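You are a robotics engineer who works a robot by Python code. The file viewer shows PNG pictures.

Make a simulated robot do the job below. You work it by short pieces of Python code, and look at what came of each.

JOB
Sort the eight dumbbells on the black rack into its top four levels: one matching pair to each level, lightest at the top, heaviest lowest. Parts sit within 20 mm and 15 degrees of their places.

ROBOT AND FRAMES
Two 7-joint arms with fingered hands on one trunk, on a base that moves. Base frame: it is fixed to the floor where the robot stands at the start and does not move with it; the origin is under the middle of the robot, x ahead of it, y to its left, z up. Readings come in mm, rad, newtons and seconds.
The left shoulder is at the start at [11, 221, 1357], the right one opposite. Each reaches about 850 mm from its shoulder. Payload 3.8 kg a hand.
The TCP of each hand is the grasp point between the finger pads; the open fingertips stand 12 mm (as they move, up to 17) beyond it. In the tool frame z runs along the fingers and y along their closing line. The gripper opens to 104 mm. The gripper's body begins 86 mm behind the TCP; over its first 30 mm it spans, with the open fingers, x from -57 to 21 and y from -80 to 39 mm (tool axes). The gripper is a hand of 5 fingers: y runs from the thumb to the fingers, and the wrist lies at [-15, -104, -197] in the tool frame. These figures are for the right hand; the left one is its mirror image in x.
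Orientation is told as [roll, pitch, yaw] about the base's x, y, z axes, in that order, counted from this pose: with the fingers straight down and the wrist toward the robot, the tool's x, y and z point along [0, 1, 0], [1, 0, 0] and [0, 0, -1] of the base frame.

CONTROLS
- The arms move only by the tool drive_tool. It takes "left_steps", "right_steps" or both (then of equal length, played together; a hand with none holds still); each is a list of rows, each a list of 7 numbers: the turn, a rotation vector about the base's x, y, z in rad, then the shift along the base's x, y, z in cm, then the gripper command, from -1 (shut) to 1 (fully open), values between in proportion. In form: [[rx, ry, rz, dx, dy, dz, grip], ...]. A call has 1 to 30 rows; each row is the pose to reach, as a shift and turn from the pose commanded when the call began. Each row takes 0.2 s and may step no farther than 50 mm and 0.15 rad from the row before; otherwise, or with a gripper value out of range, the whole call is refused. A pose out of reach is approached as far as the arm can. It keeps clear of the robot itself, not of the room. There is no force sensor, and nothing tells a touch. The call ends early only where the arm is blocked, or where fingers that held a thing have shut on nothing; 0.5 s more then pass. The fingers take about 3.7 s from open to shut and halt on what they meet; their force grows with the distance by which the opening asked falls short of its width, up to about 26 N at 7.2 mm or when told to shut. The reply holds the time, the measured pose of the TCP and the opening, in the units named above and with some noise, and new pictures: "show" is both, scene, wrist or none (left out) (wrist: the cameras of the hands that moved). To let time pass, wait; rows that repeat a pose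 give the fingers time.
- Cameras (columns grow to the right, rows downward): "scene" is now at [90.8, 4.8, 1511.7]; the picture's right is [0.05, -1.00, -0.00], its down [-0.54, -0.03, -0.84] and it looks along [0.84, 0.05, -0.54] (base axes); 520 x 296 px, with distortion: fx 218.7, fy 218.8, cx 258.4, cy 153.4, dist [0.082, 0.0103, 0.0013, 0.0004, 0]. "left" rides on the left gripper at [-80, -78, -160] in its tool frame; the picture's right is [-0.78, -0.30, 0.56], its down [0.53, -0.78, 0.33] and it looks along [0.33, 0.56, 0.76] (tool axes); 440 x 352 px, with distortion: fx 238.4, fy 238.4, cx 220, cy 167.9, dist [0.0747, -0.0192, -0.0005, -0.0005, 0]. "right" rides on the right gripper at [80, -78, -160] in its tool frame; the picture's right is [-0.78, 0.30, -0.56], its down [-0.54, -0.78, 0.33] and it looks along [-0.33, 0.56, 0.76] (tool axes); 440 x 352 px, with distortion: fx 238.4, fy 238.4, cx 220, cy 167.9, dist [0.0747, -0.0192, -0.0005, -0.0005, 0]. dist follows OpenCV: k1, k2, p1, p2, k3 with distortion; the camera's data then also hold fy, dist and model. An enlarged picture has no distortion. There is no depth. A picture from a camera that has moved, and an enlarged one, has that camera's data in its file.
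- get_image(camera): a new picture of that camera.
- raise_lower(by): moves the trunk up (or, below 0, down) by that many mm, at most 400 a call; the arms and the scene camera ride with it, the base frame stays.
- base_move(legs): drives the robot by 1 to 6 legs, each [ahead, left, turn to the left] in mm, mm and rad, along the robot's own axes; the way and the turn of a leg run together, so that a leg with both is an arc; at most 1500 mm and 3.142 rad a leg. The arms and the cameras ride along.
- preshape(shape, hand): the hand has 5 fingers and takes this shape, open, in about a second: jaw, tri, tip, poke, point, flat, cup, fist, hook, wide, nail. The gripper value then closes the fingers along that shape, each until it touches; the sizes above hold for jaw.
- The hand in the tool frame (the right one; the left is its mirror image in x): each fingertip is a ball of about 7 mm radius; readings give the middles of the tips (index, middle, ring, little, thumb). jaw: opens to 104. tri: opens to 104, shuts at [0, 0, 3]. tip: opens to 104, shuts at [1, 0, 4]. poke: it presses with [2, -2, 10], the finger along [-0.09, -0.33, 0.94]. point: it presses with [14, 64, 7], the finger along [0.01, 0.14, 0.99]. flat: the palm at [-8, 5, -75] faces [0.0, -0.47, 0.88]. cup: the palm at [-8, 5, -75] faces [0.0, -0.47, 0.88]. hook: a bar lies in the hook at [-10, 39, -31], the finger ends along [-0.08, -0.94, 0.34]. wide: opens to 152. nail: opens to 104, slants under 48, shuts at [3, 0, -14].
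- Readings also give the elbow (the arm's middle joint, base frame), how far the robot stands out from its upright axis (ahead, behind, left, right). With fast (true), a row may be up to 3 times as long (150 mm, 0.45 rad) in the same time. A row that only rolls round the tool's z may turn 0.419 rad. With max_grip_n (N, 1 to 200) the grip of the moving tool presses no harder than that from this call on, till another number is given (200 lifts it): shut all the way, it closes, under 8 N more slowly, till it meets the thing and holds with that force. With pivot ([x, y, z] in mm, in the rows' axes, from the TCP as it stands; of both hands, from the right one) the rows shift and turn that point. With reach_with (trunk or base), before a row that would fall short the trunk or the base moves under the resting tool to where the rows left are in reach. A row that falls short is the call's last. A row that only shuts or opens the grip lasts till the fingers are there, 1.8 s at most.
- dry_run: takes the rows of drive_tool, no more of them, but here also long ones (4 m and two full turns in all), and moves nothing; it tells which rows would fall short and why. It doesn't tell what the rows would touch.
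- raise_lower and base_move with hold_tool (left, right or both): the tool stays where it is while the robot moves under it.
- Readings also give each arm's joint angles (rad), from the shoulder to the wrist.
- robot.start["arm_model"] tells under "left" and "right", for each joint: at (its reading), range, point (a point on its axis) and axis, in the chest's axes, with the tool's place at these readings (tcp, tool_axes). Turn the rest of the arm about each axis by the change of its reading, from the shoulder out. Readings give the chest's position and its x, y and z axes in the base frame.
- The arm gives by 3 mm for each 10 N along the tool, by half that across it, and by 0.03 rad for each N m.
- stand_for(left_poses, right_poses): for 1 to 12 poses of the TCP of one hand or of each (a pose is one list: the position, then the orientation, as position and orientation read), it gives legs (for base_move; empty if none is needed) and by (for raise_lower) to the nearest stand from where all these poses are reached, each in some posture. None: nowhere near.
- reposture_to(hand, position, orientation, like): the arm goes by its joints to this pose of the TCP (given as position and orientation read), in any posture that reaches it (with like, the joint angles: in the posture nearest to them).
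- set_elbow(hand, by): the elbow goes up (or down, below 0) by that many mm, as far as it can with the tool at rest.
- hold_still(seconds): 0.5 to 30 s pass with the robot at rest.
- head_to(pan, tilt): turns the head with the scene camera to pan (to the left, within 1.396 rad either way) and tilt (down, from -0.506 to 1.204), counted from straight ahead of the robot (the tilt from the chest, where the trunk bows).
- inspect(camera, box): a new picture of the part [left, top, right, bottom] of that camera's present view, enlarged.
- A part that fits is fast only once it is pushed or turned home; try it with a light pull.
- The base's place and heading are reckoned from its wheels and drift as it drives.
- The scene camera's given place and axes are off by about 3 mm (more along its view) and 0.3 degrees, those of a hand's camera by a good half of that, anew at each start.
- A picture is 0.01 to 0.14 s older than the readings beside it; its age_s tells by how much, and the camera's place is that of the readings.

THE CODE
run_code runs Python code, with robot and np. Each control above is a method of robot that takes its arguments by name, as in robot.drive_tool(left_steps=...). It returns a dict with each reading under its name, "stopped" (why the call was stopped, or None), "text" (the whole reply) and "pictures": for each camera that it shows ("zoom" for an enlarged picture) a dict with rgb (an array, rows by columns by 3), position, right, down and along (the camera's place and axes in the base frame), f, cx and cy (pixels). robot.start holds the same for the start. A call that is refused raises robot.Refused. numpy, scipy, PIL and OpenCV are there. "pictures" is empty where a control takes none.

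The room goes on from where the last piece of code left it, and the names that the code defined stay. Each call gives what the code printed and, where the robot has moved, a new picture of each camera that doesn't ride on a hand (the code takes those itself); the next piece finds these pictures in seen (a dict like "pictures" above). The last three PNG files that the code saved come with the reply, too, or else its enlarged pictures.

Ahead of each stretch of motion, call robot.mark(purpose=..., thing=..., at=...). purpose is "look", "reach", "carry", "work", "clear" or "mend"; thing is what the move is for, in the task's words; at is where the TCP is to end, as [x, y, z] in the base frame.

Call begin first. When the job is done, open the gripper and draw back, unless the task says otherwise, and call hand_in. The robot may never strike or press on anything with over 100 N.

Request:
begin()

```text
The code runs in /workdir/runs/start0.
time: 0.0
left_position: [482.6, 115.0, 979.9]
left_orientation: [0.002, 0.0, 0.001]
left_opening: 103.6
left_shape: jaw
left_fingertips: [[-5.9, 58.2, 1.8], [11.4, 59.0, 3.5], [28.2, 60.1, -0.1], [43.3, 57.0, -19.3], [0.3, -58.5, 2.6]]
left_joint angles: [0.442, 0.541, -0.757, 1.868, 0.232, -1.339, 0.824]
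left_elbow: [139.1, 354.3, 1129.6]
right_position: [517.6, -297.9, 981.3]
right_orientation: [0.0, 0.0, 0.0]
right_opening: 103.7
right_shape: jaw
right_fingertips: [[6.8, 58.0, 3.1], [-11.2, 58.9, 3.6], [-28.0, 59.1, 0.0], [-43.0, 56.9, -19.0], [0.5, -58.6, 1.7]]
right_joint angles: [0.524, 0.991, -0.763, 1.726, 0.679, -0.963, 0.66]
right_elbow: [116.2, -455.8, 1214.8]
trunk travel left (down, up): [-426.0, 30.0]
robot x, y, heading: [-1.8, -1.7, 0.002]
stands out: [593.0, 316.0, 431.0, 532.0]
chest position: [-29.4, 0.5, 1356.6]
chest axes: [[1.0, 0.0, -0.0033], [0.0, 1.0, 0.0], [0.0033, 0.0, 1.0]]
head pan, tilt: [0.054, 0.571]
at 0 s; pictures: scene
```

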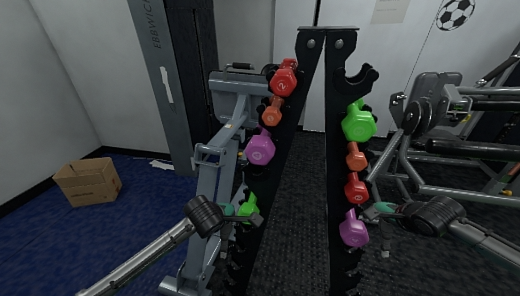

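```python
import json
from PIL import Image
print(robot.start.keys())
print(robot.start['arm_model'])
p=robot.start['pictures']['scene']
print({k:v for k,v in p.items() if k!='rgb'})
r=robot.inspect(camera='scene',box=[200,10,420,290])
z=r['pictures']['zoom']
print({k:v for k,v in z.items() if k!='rgb'}, z['rgb'].shape)
print(r['text'])
```

```text
dict_keys(['stopped', 'text', 'time', 'left_position', 'left_orientation', 'left_opening', 'left_shape', 'left_fingertips', 'left_joint angles', 'left_elbow', 'right_position', 'right_orientation', 'right_opening', 'right_shape', 'right_fingertips', 'right_joint angles', 'right_elbow', 'trunk travel left (down, up)', 'robot x, y, heading', 'stands out', 'chest position', 'chest axes', 'head pan, tilt', 'pictures', 'arm_model'])
{'left': {'at': [0.44087, 0.54105, -0.75782, 1.86733, 0.23213, -1.33937, 0.82397], 'range': [[-1.15192, 2.96706], [-0.40143, 2.56563], [-2.56563, 2.56563], [0.03491, 2.51327], [-2.86234, 2.86234], [-2.00713, 2.00713], [-3.00197, 3.00197]], 'point': [[39.8, 152.1, 0.3], [39.8, 221.2, 0.2], [71.8, 266.3, -67.7], [170.5, 354.1, -226.4], [257.7, 288.7, -225.7], [406.2, 129.4, -177.3], [439.4, 129.4, -221.2]], 'axis': [[0.0, -1.0, 0.0], [0.9043, 0.0, 0.4268], [-0.3659, -0.515, 0.7752], [-0.462, -0.6226, -0.6316], [-0.6658, 0.714, -0.2168], [-0.5844, -0.6796, -0.4434], [-0.6043, -0.0002, 0.7968]], 'slides': [False, False, False, False, False, False, False], 'tcp': [511.3, 114.5, -374.3], 'tool_axes': [[-0.0004, 1.0, -0.0001], [1.0, 0.0004, 0.0031], [0.0031, -0.0001, -1.0]]}, 'right': {'at': [0.52377, 0.99205, -0.76219, 1.72648, 0.67823, -0.96272, 0.65904], 'range': [[-1.15192, 2.96706], [-0.40143, 2.56563], [-2.56563, 2.56563], [0.03491, 2.51327], [-2.86234, 2.86234], [-2.00713, 2.00713], [-3.00197, 3.00197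]], 'point': [[39.8, -152.0, 0.3], [39.8, -221.0, 0.3], [63.8, -294.4, -41.2], [146.8, -454.3, -142.1], [249.4, -424.3, -163.3], [441.7, -312.1, -177.5], [474.9, -312.1, -221.3]], 'axis': [[0.0, -1.0, 0.0], [-0.8659, 0.0, -0.5003], [0.2737, -0.8371, -0.4736], [0.295, -0.3957, 0.8697], [0.8619, 0.503, -0.0635], [0.4884, -0.7902, 0.3701], [0.604, 0.0, -0.797]], 'slides': [False, False, False, False, False, False, False], 'tcp': [546.6, -297.1, -374.4], 'tool_axes': [[-0.0004, 1.0, -0.0003], [1.0, 0.0004, 0.0027], [0.0027, -0.0003, -1.0]]}}
{'position': array([  90.8,    4.8, 1511.7]), 'right': array([ 5.440e-02, -9.985e-01, -2.000e-04]), 'down': array([-0.5424, -0.0294, -0.8396]), 'along': array([ 0.8384,  0.0458, -0.5432]), 'f': 218.7, 'cx': 258.4, 'cy': 153.4, 'fy': 218.8, 'dist': array([0.082 , 0.0103, 0.0013, 0.0004, 0.    ]), 'model': 'radial', 'age_s': 0.022}
{'position': array([  90.8,    4.8, 1511.7]), 'right': array([ 5.440e-02, -9.985e-01, -2.000e-04]), 'down': array([-0.5424, -0.0294, -0.8396]), 'along': array([ 0.8384,  0.0458, -0.5432]), 'f': 239.4, 'cx': 234.8, 'cy': 151.2, 'age_s': 0.022} (295, 520, 3)
1.09 times; it has an f, cx and cy of its own
at 0 s; pictures: 002_zoom.png
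```

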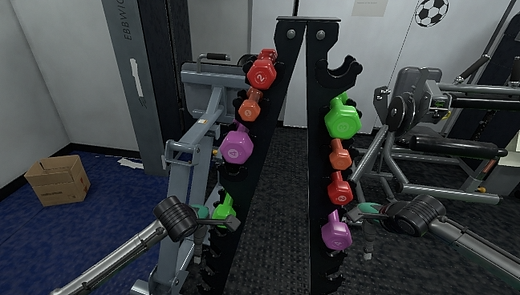

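```python
def zoom(box,cam='scene'):
    r=robot.inspect(camera=cam,box=box)
    return r['pictures']['zoom']
Z={}
boxes=[[240,20,400,110],[230,90,390,180],[225,170,385,260],[220,206,380,296]]
for i,b in enumerate(boxes):
    Z[i]=zoom(b); print({k:v for k,v in Z[i].items() if k in('f','cx','cy')},Z[i]['rgb'].shape)
def sheet(ps,name,cols=2,scale=1):
    ims=[Image.fromarray(p['rgb'] if isinstance(p,dict) else p) for p in ps]
    w=max(i.width for i in ims);h=max(i.height for i in ims)
    rows=(len(ims)+cols-1)//cols
    S=Image.new('RGB',(w*cols,h*rows))
    for k,i in enumerate(ims): S.paste(i,((k%cols)*w,(k//cols)*h))
    if scale!=1: S=S.resize((int(S.width*scale),int(S.height*scale)),Image.LANCZOS)
    S.save(name)
sheet([Z[0],Z[1]],'a.png',1,2);sheet([Z[2],Z[3]],'b.png',1,2)
```

```text
{'f': 734.1, 'cx': 61.5, 'cy': 435.6} (295, 520, 3)
{'f': 721.8, 'cx': 96.0, 'cy': 207.7} (295, 520, 3)
{'f': 726.6, 'cx': 110.7, 'cy': -52.2} (295, 520, 3)
{'f': 728.5, 'cx': 126.9, 'cy': -165.9} (295, 520, 3)
at 0 s; pictures: a.png, b.png
```

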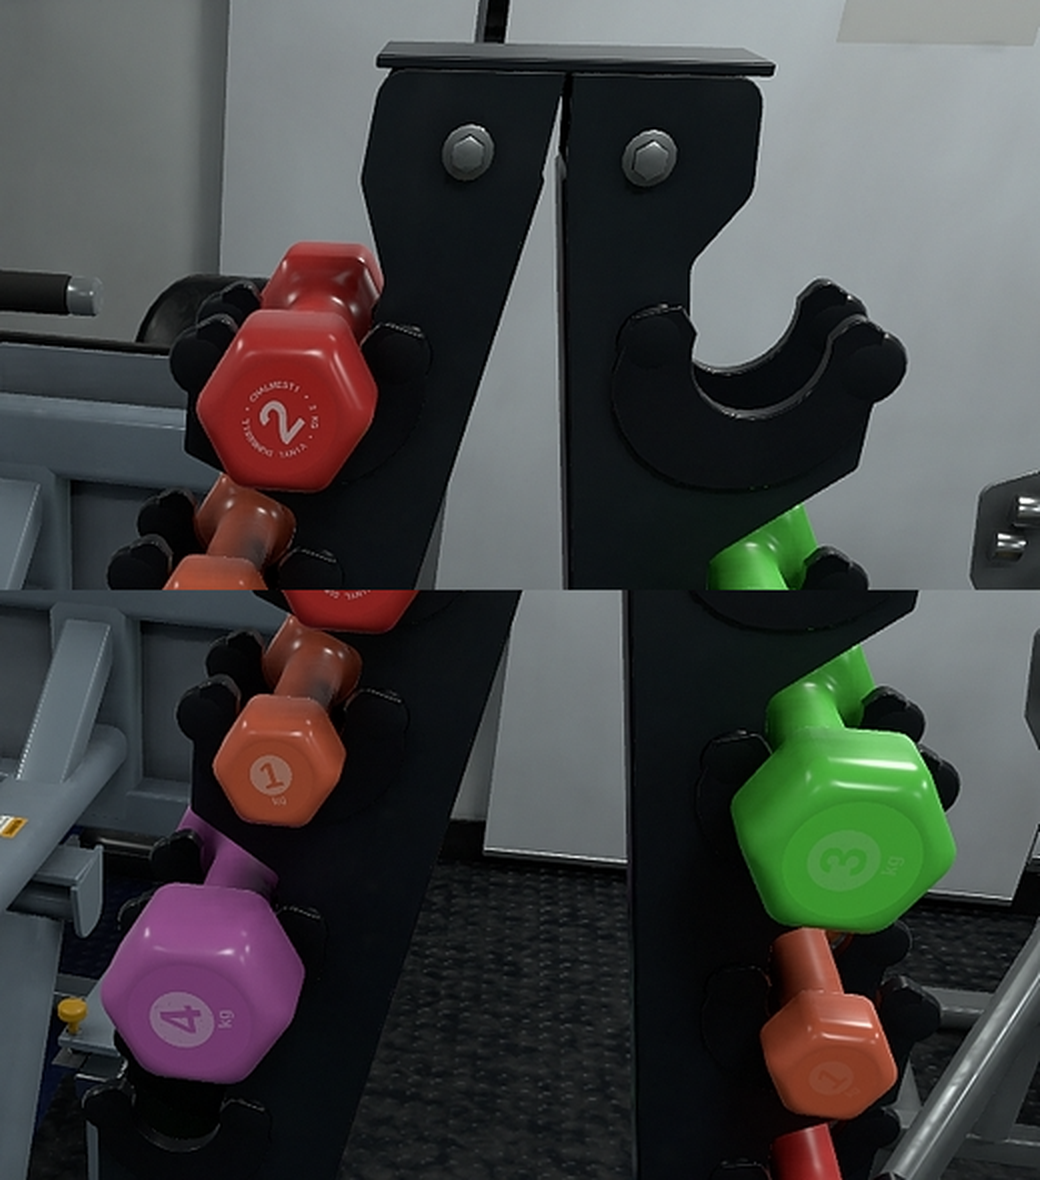

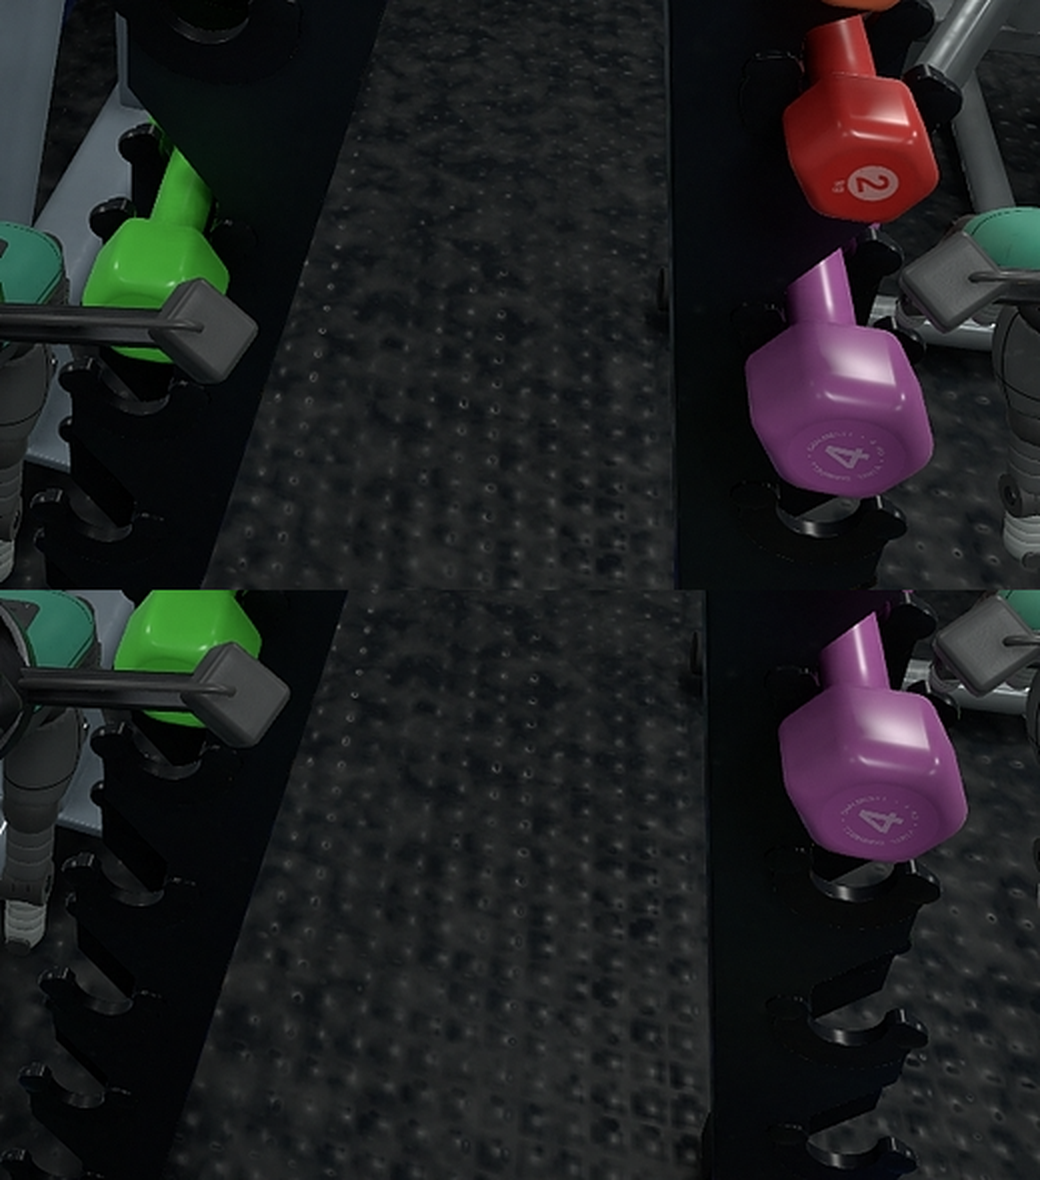

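```python
W={}
for c in('left','right'):
    W[c]=robot.get_image(camera=c)['pictures'][c]
    print({k:v for k,v in W[c].items() if k!='rgb'})
sheet([W['left']],'a.png',1,2);sheet([W['right']],'b.png',1,2)
S0=robot.get_image(camera='scene')['pictures']['scene']
def gam(p,g=0.55):
    a=p['rgb'] if isinstance(p,dict) else p
    return (255*(a/255.)**g).astype(np.uint8)
sheet([gam(S0)],'c.png',1,3)
```

```text
{'position': array([ 402.7,   35.2, 1140.6]), 'right': array([-0.2957, -0.7762, -0.5568]), 'down': array([-0.7775,  0.5342, -0.3318]), 'along': array([ 0.5551,  0.3348, -0.7615]), 'f': 238.4, 'cx': 220.0, 'cy': 167.9, 'fy': 238.4, 'dist': array([ 0.0747, -0.0192, -0.0005, -0.0005,  0.    ]), 'model': 'radial', 'age_s': 0.02}
{'position': array([ 439.7, -217.8, 1140.8]), 'right': array([ 0.2964, -0.7757,  0.5572]), 'down': array([-0.7763, -0.5354, -0.3325]), 'along': array([ 0.5563, -0.334 , -0.761 ]), 'f': 238.4, 'cx': 220.0, 'cy': 167.9, 'fy': 238.4, 'dist': array([ 0.0747, -0.0192, -0.0005, -0.0005,  0.    ]), 'model': 'radial', 'age_s': 0.045}
at 0 s; pictures: a.png, b.png, c.png
```

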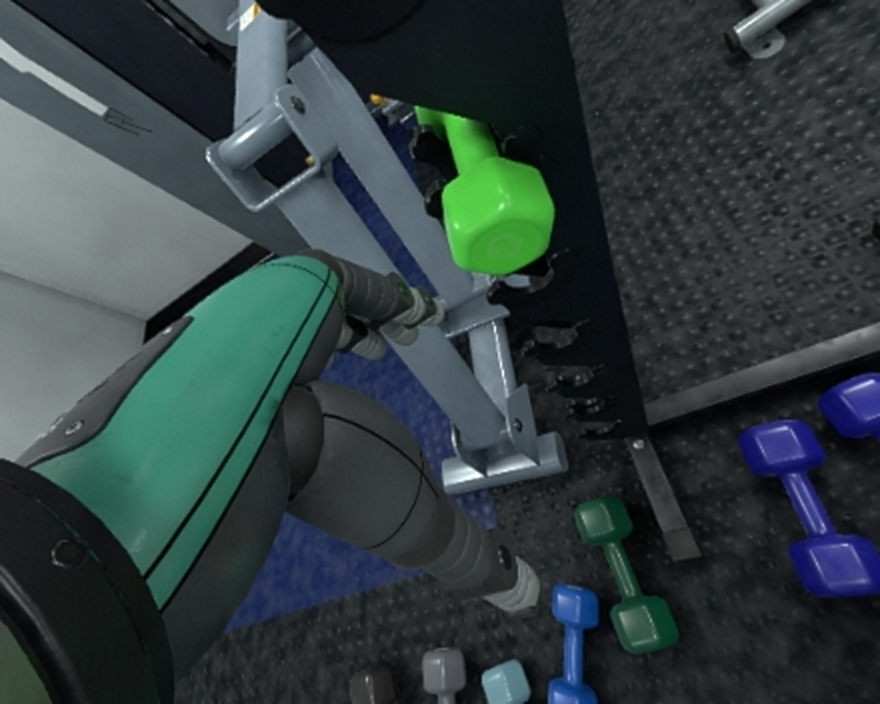

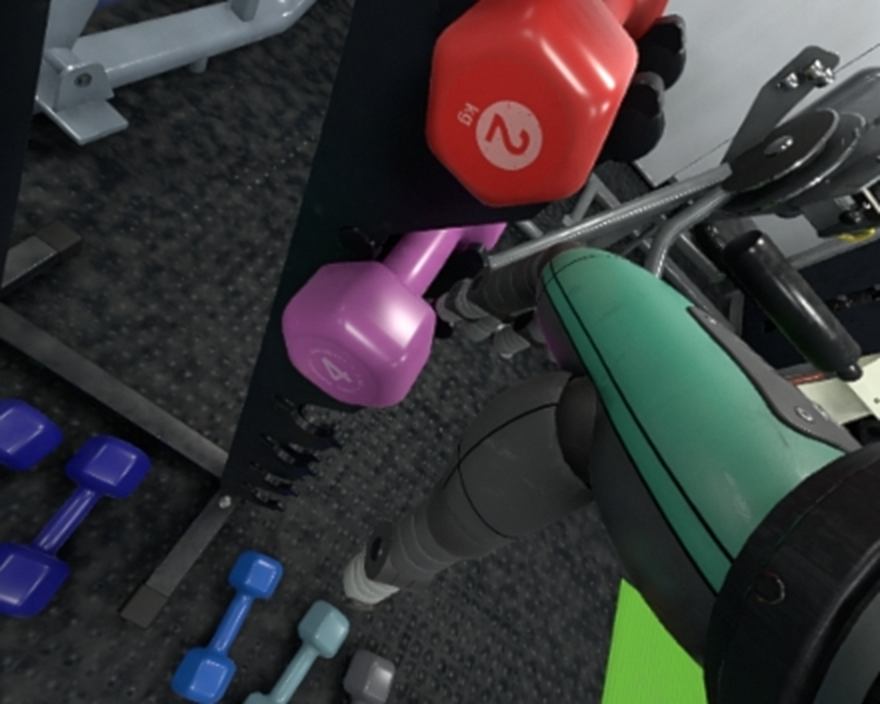

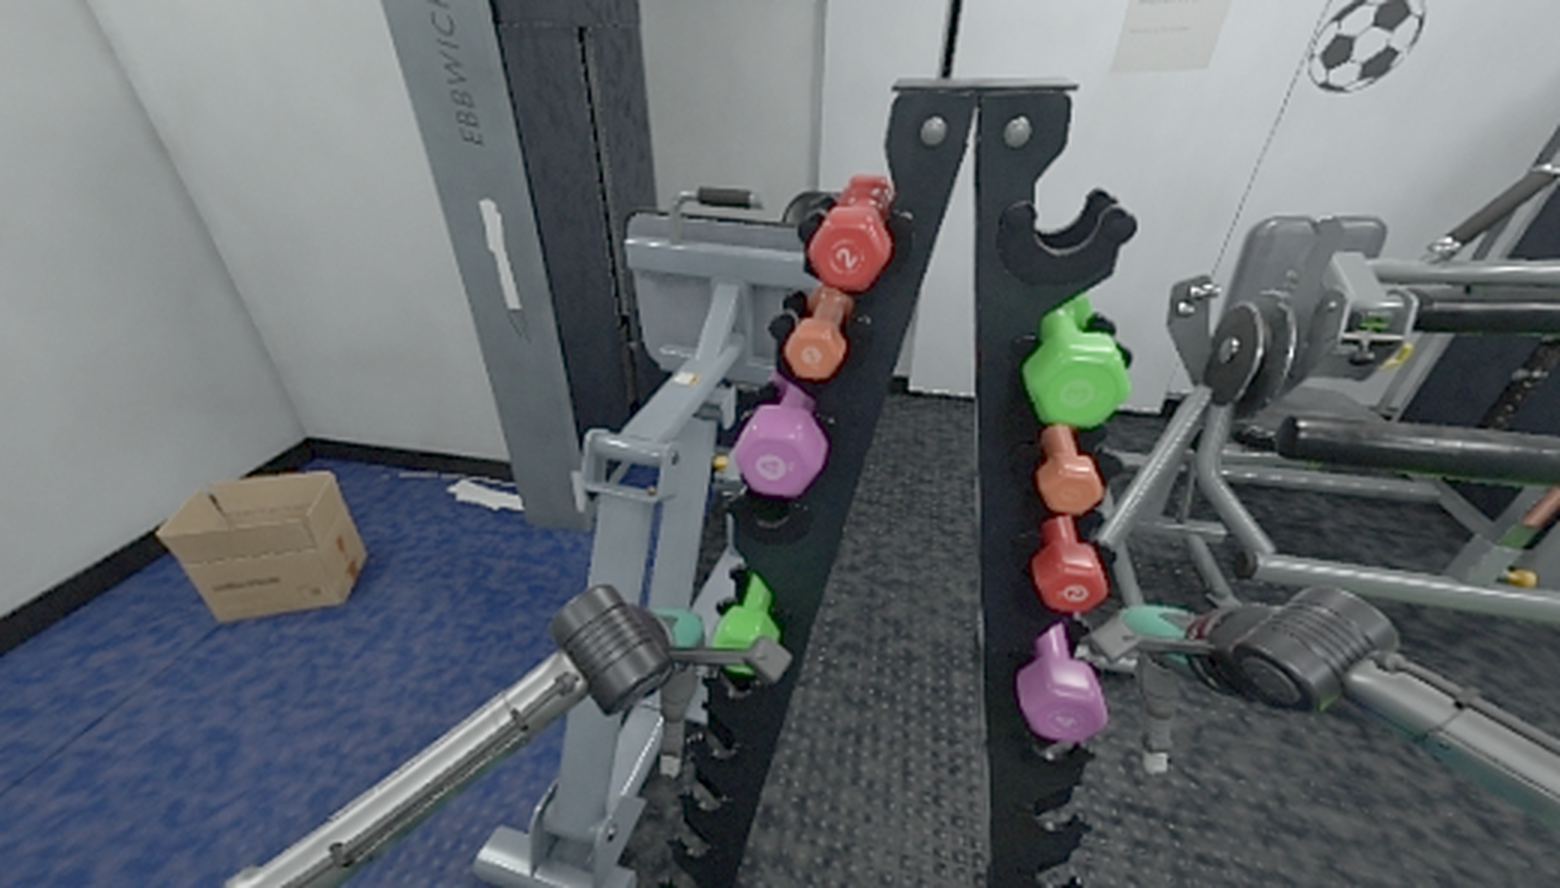

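```python
import cv2
from PIL import ImageDraw
def ray(p,u,v):
    if 'dist' in p and p.get('dist') is not None:
        K=np.array([[p['f'],0,p['cx']],[0,p.get('fy',p['f']),p['cy']],[0,0,1]])
        x,y=cv2.undistortPoints(np.array([[[u,v]]],float),K,np.array(p['dist'],float))[0,0]
    else: x=(u-p['cx'])/p['f'];y=(v-p['cy'])/p['f']
    d=np.array(p['along'])+x*np.array(p['right'])+y*np.array(p['down'])
    return np.array(p['position'],float),d/np.linalg.norm(d)
def proj(p,P):
    P=np.atleast_2d(np.array(P,float))-p['position']
    c=np.stack([P@p['right'],P@p['down'],P@p['along']],1)
    if 'dist' in p and p.get('dist') is not None:
        K=np.array([[p['f'],0,p['cx']],[0,p.get('fy',p['f']),p['cy']],[0,0,1]])
        return cv2.projectPoints(c,np.zeros(3),np.zeros(3),K,np.array(p['dist'],float))[0][:,0]
    return np.stack([p['cx']+p['f']*c[:,0]/c[:,2],p['cy']+p['f']*c[:,1]/c[:,2]],1)
def tri(*rays):
    A=np.zeros((3,3));b=np.zeros(3)
    for o,d in rays:
        M=np.eye(3)-np.outer(d,d);A+=M;b+=M@o
    P=np.linalg.solve(A,b)
    return P,[float(np.linalg.norm(np.cross(P-o,d))) for o,d in rays]
def zc(cam,u,v,k=6):
    w,h=(520,296) if cam=='scene' else (440,352)
    b=[u-w/k/2,v-h/k/2,u+w/k/2,v+h/k/2]
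    dx=max(0,-b[0])-max(0,b[2]-w);dy=max(0,-b[1])-max(0,b[3]-h)
    return zoom([int(round(b[0]+dx)),int(round(b[1]+dy)),int(round(b[2]+dx)),int(round(b[3]+dy))],cam)
def grid(p,s=2,g=0.6,step=50):
    im=Image.fromarray(gam(p,g));im=im.resize((im.width*s,im.height*s),Image.BICUBIC)
    return np.array(im)
A={}
A['sr']=zc('scene',358,190);A['sp']=zc('scene',356,230);A['sg']=zc('scene',250,208)
A['rr']=zc('right',275,55,3);A['rp']=zc('right',195,160,3);A['lg']=zc('left',245,100,3)
sheet([grid(A['sr']),grid(A['rr'])],'a.png',1);sheet([grid(A['sp']),grid(A['rp'])],'b.png',1);sheet([grid(A['sg']),grid(A['lg'])],'c.png',1)
print([A[k]['rgb'].shape for k in A])
```

```text
[(295, 520, 3), (295, 520, 3), (295, 520, 3), (351, 440, 3), (351, 440, 3), (351, 440, 3)]
at 0 s; pictures: a.png, b.png, c.png
```

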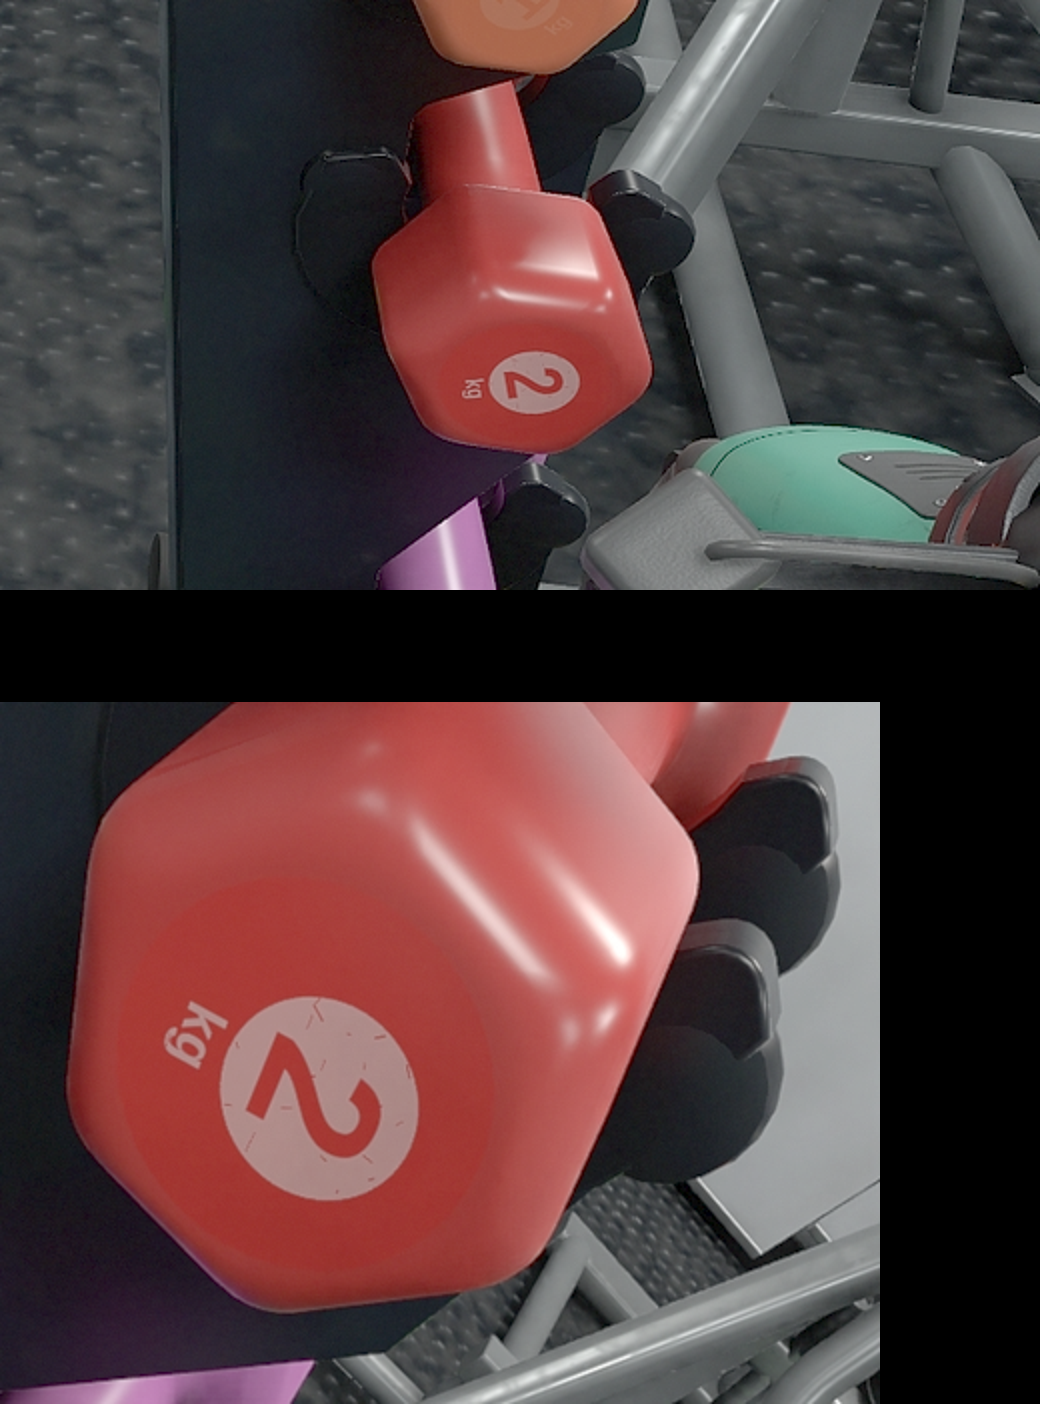

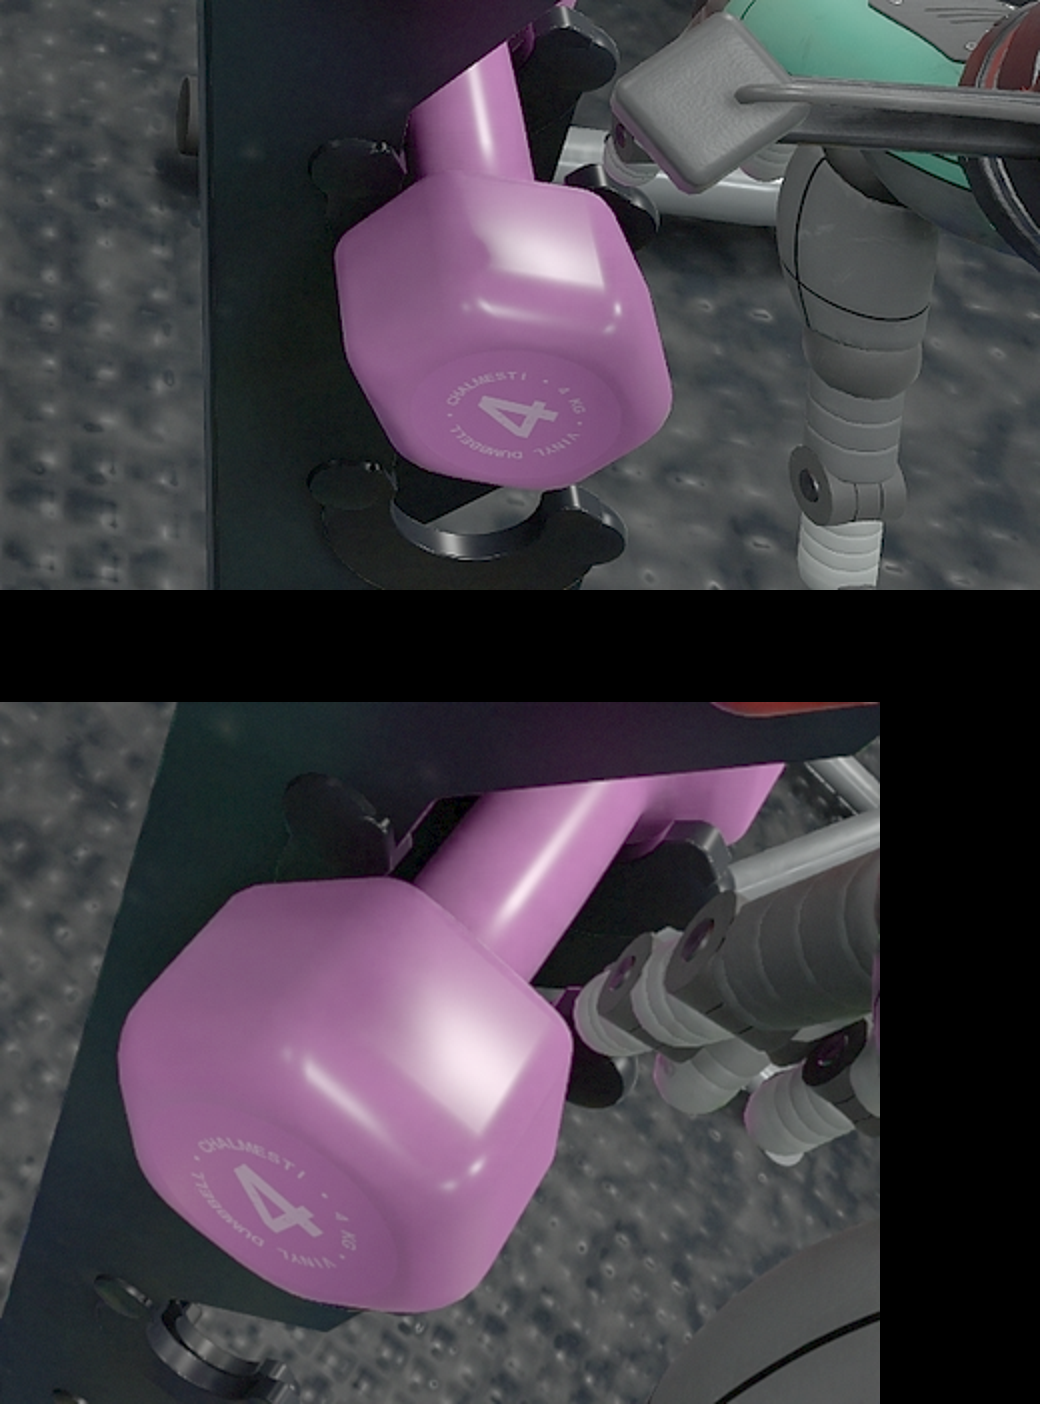

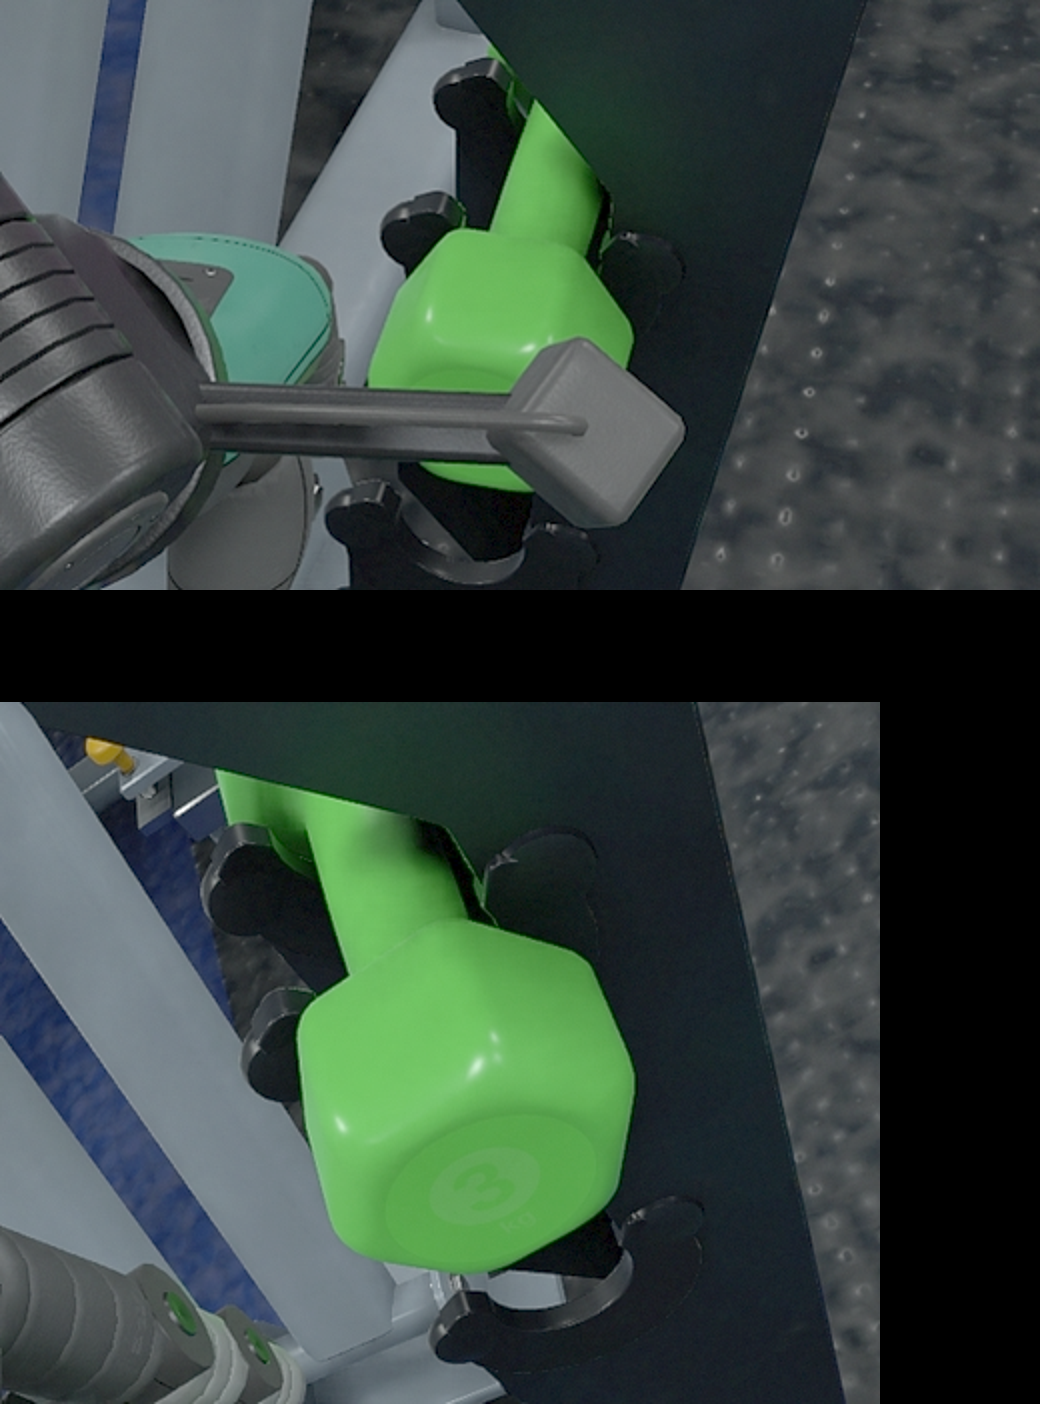

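```python
np.set_printoptions(precision=1,suppress=True)
def R2(p,u,v,off=0,s=2): return ray(p,(u+.5)/s-.5,(v-off+.5)/s-.5)
def T(n,a,ua,b,ub):
    P,e=tri(R2(A[a],*ua),R2(A[b],*ub,702));print(n,P,np.round(e,1));return P
T('red label','sr',(534,382),'rr',(319,1098))
T('red kg','sr',(473,389),'rr',(196,1035))
T('red front tip notch','sr',(660,217),'rr',(750,1056))
T('red back tip','sr',(606,52),'rr',(775,760))
T('purple 4','sp',(517,416),'rp',(274,1203))
T('purple back tip','sp',(558,7),'rp',(700,821))
T('purple inner tip','sp',(384,146),'rp',(384,826))
T('green back tip','sg',(497,61),'lg',(255,826))
T('green front tip','sg',(447,194),'lg',(295,990))
T('green inner','sg',(617,238),'lg',(503,858))
T('below green tip','sg',(380,497),'lg',(463,1313))
T('below green inner tip','sg',(543,530),'lg',(635,1215))
```

```text
red label [ 560.2 -247.6 1070.4] [1. 1.]
red kg [ 563.4 -236.  1064.6] [0.5 0.5]
red front tip notch [ 614.5 -293.3 1078.3] [1.6 1.6]
red back tip [ 669.4 -290.2 1087.2] [7.3 7.3]
purple 4 [ 555.5 -274.   896. ] [2.2 2.2]
purple back tip [ 645.  -299.7  958.7] [0.8 0.8]
purple inner tip [ 622.2 -251.4  925.6] [1. 1.]
green back tip [791.4  87.2 880.9] [0.3 0.3]
green front tip [731.4  99.5 873.7] [1.2 1.2]
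green inner [688.7  36.9 899.5] [1.8 1.8]
below green tip [637.5 110.2 831.5] [2.1 2.1]
below green inner tip [622.   57.4 841.6] [0.4 0.4]
at 0 s; pictures: none, as the robot has not moved
```

```python
A['top']=zc('scene',327,40);A['R1']=zc('scene',355,82);A['L1']=zc('scene',285,80)
A['R2']=zc('scene',358,120);A['L2']=zc('scene',272,112);A['R3']=zc('scene',358,156);A['L3']=zc('scene',262,145);A['L4']=zc('scene',258,172)
sheet([grid(A['top'],g=.5),grid(A['R1'],g=.45)],'a.png',1);sheet([grid(A['L1'],g=.45),grid(A['L2'],g=.45)],'b.png',1);sheet([grid(A['L3'],g=.45),grid(A['L4'],g=.45)],'c.png',1)
```

```text
at 0 s; pictures: a.png, b.png, c.png
```

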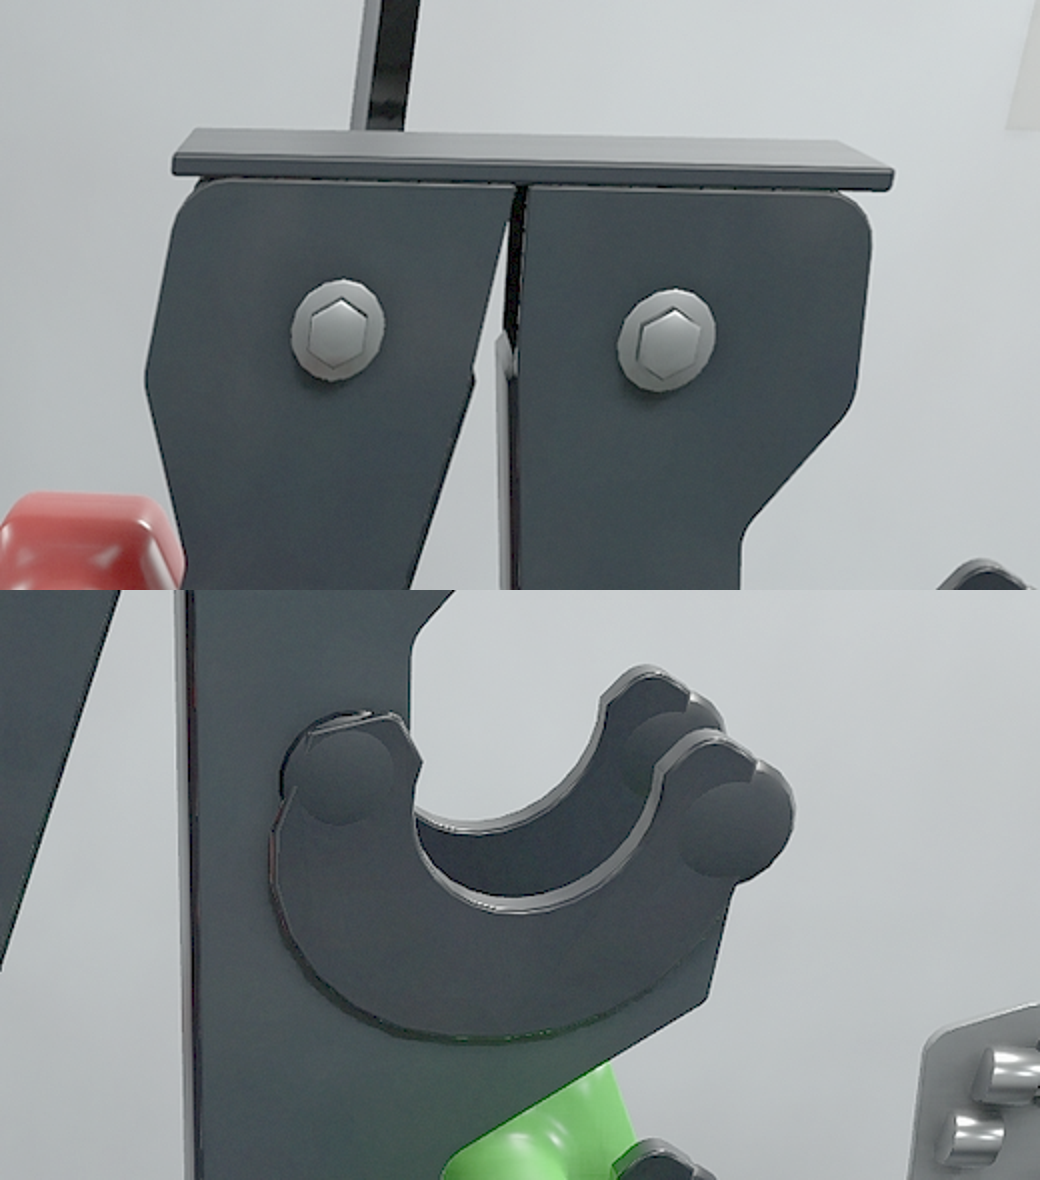

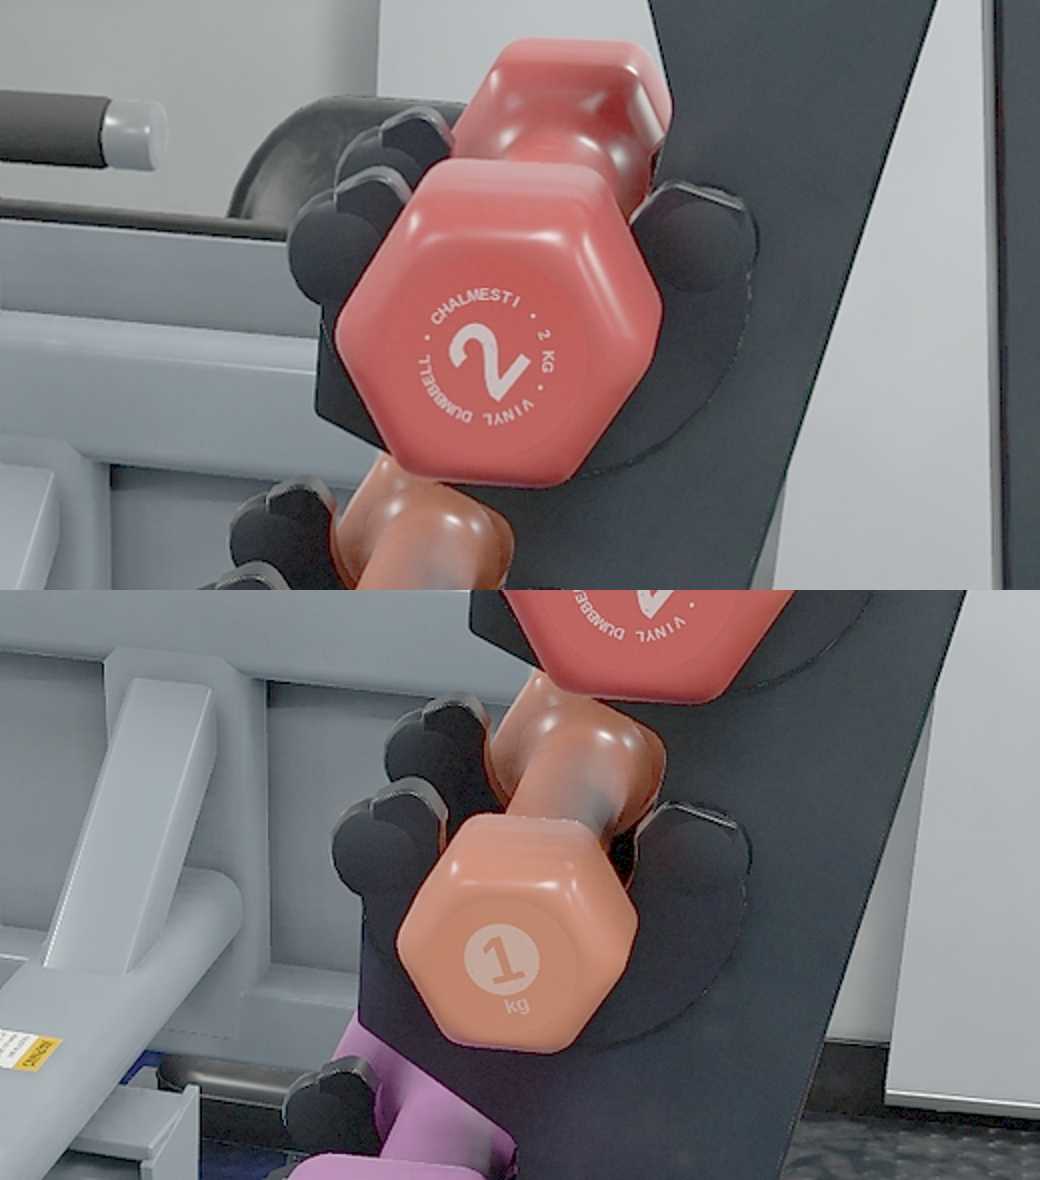

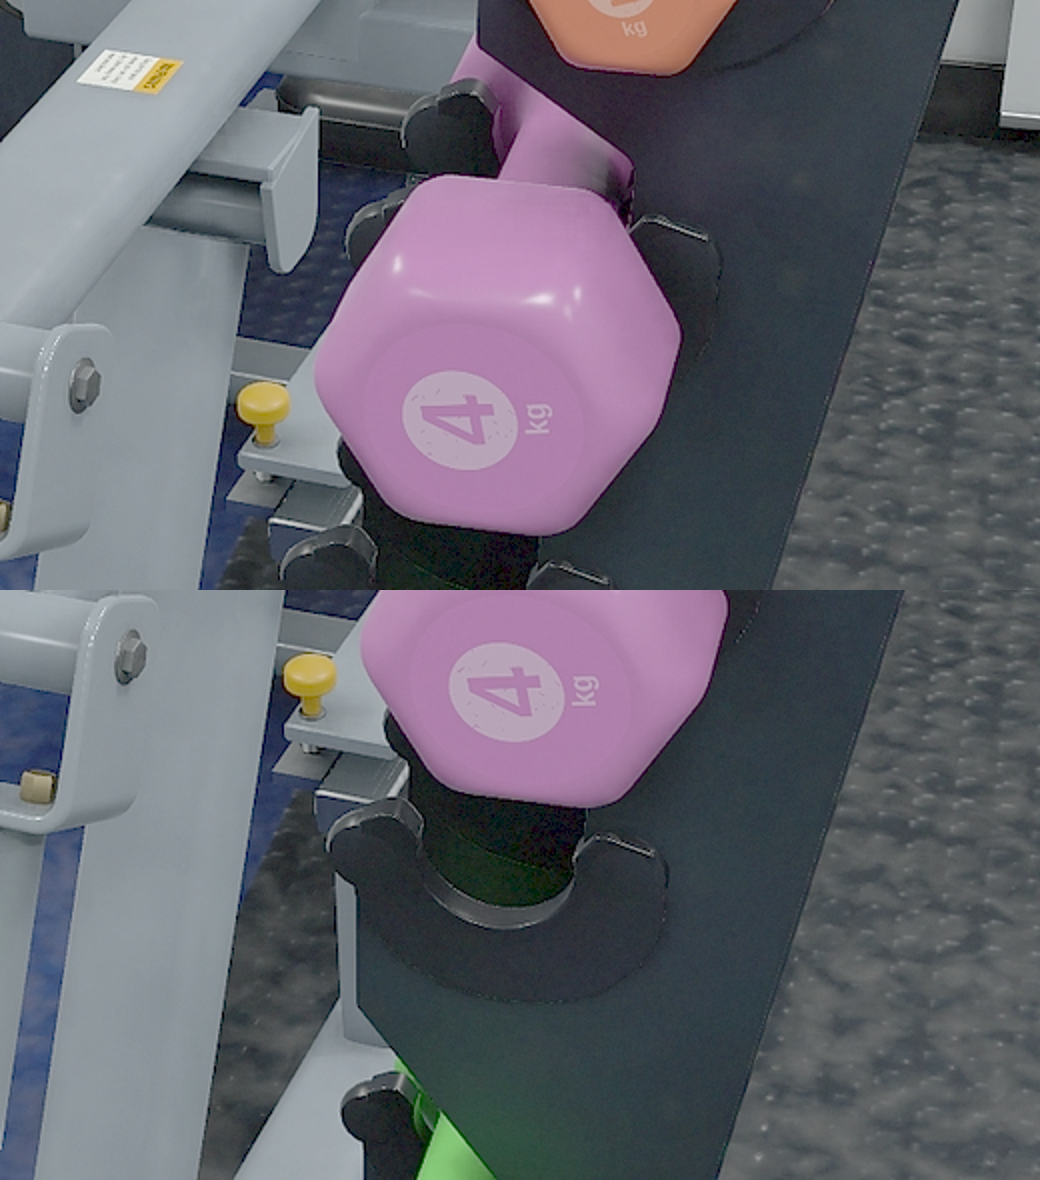

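```python
A['R7']=zc('scene',355,268);A['L7']=zc('scene',240,262)
sheet([grid(A['R2'],g=.45),grid(A['R3'],g=.45)],'a.png',1);sheet([grid(A['R7'],g=.45),grid(A['L7'],g=.45)],'b.png',1)
```

```text
at 0 s; pictures: a.png, b.png
```

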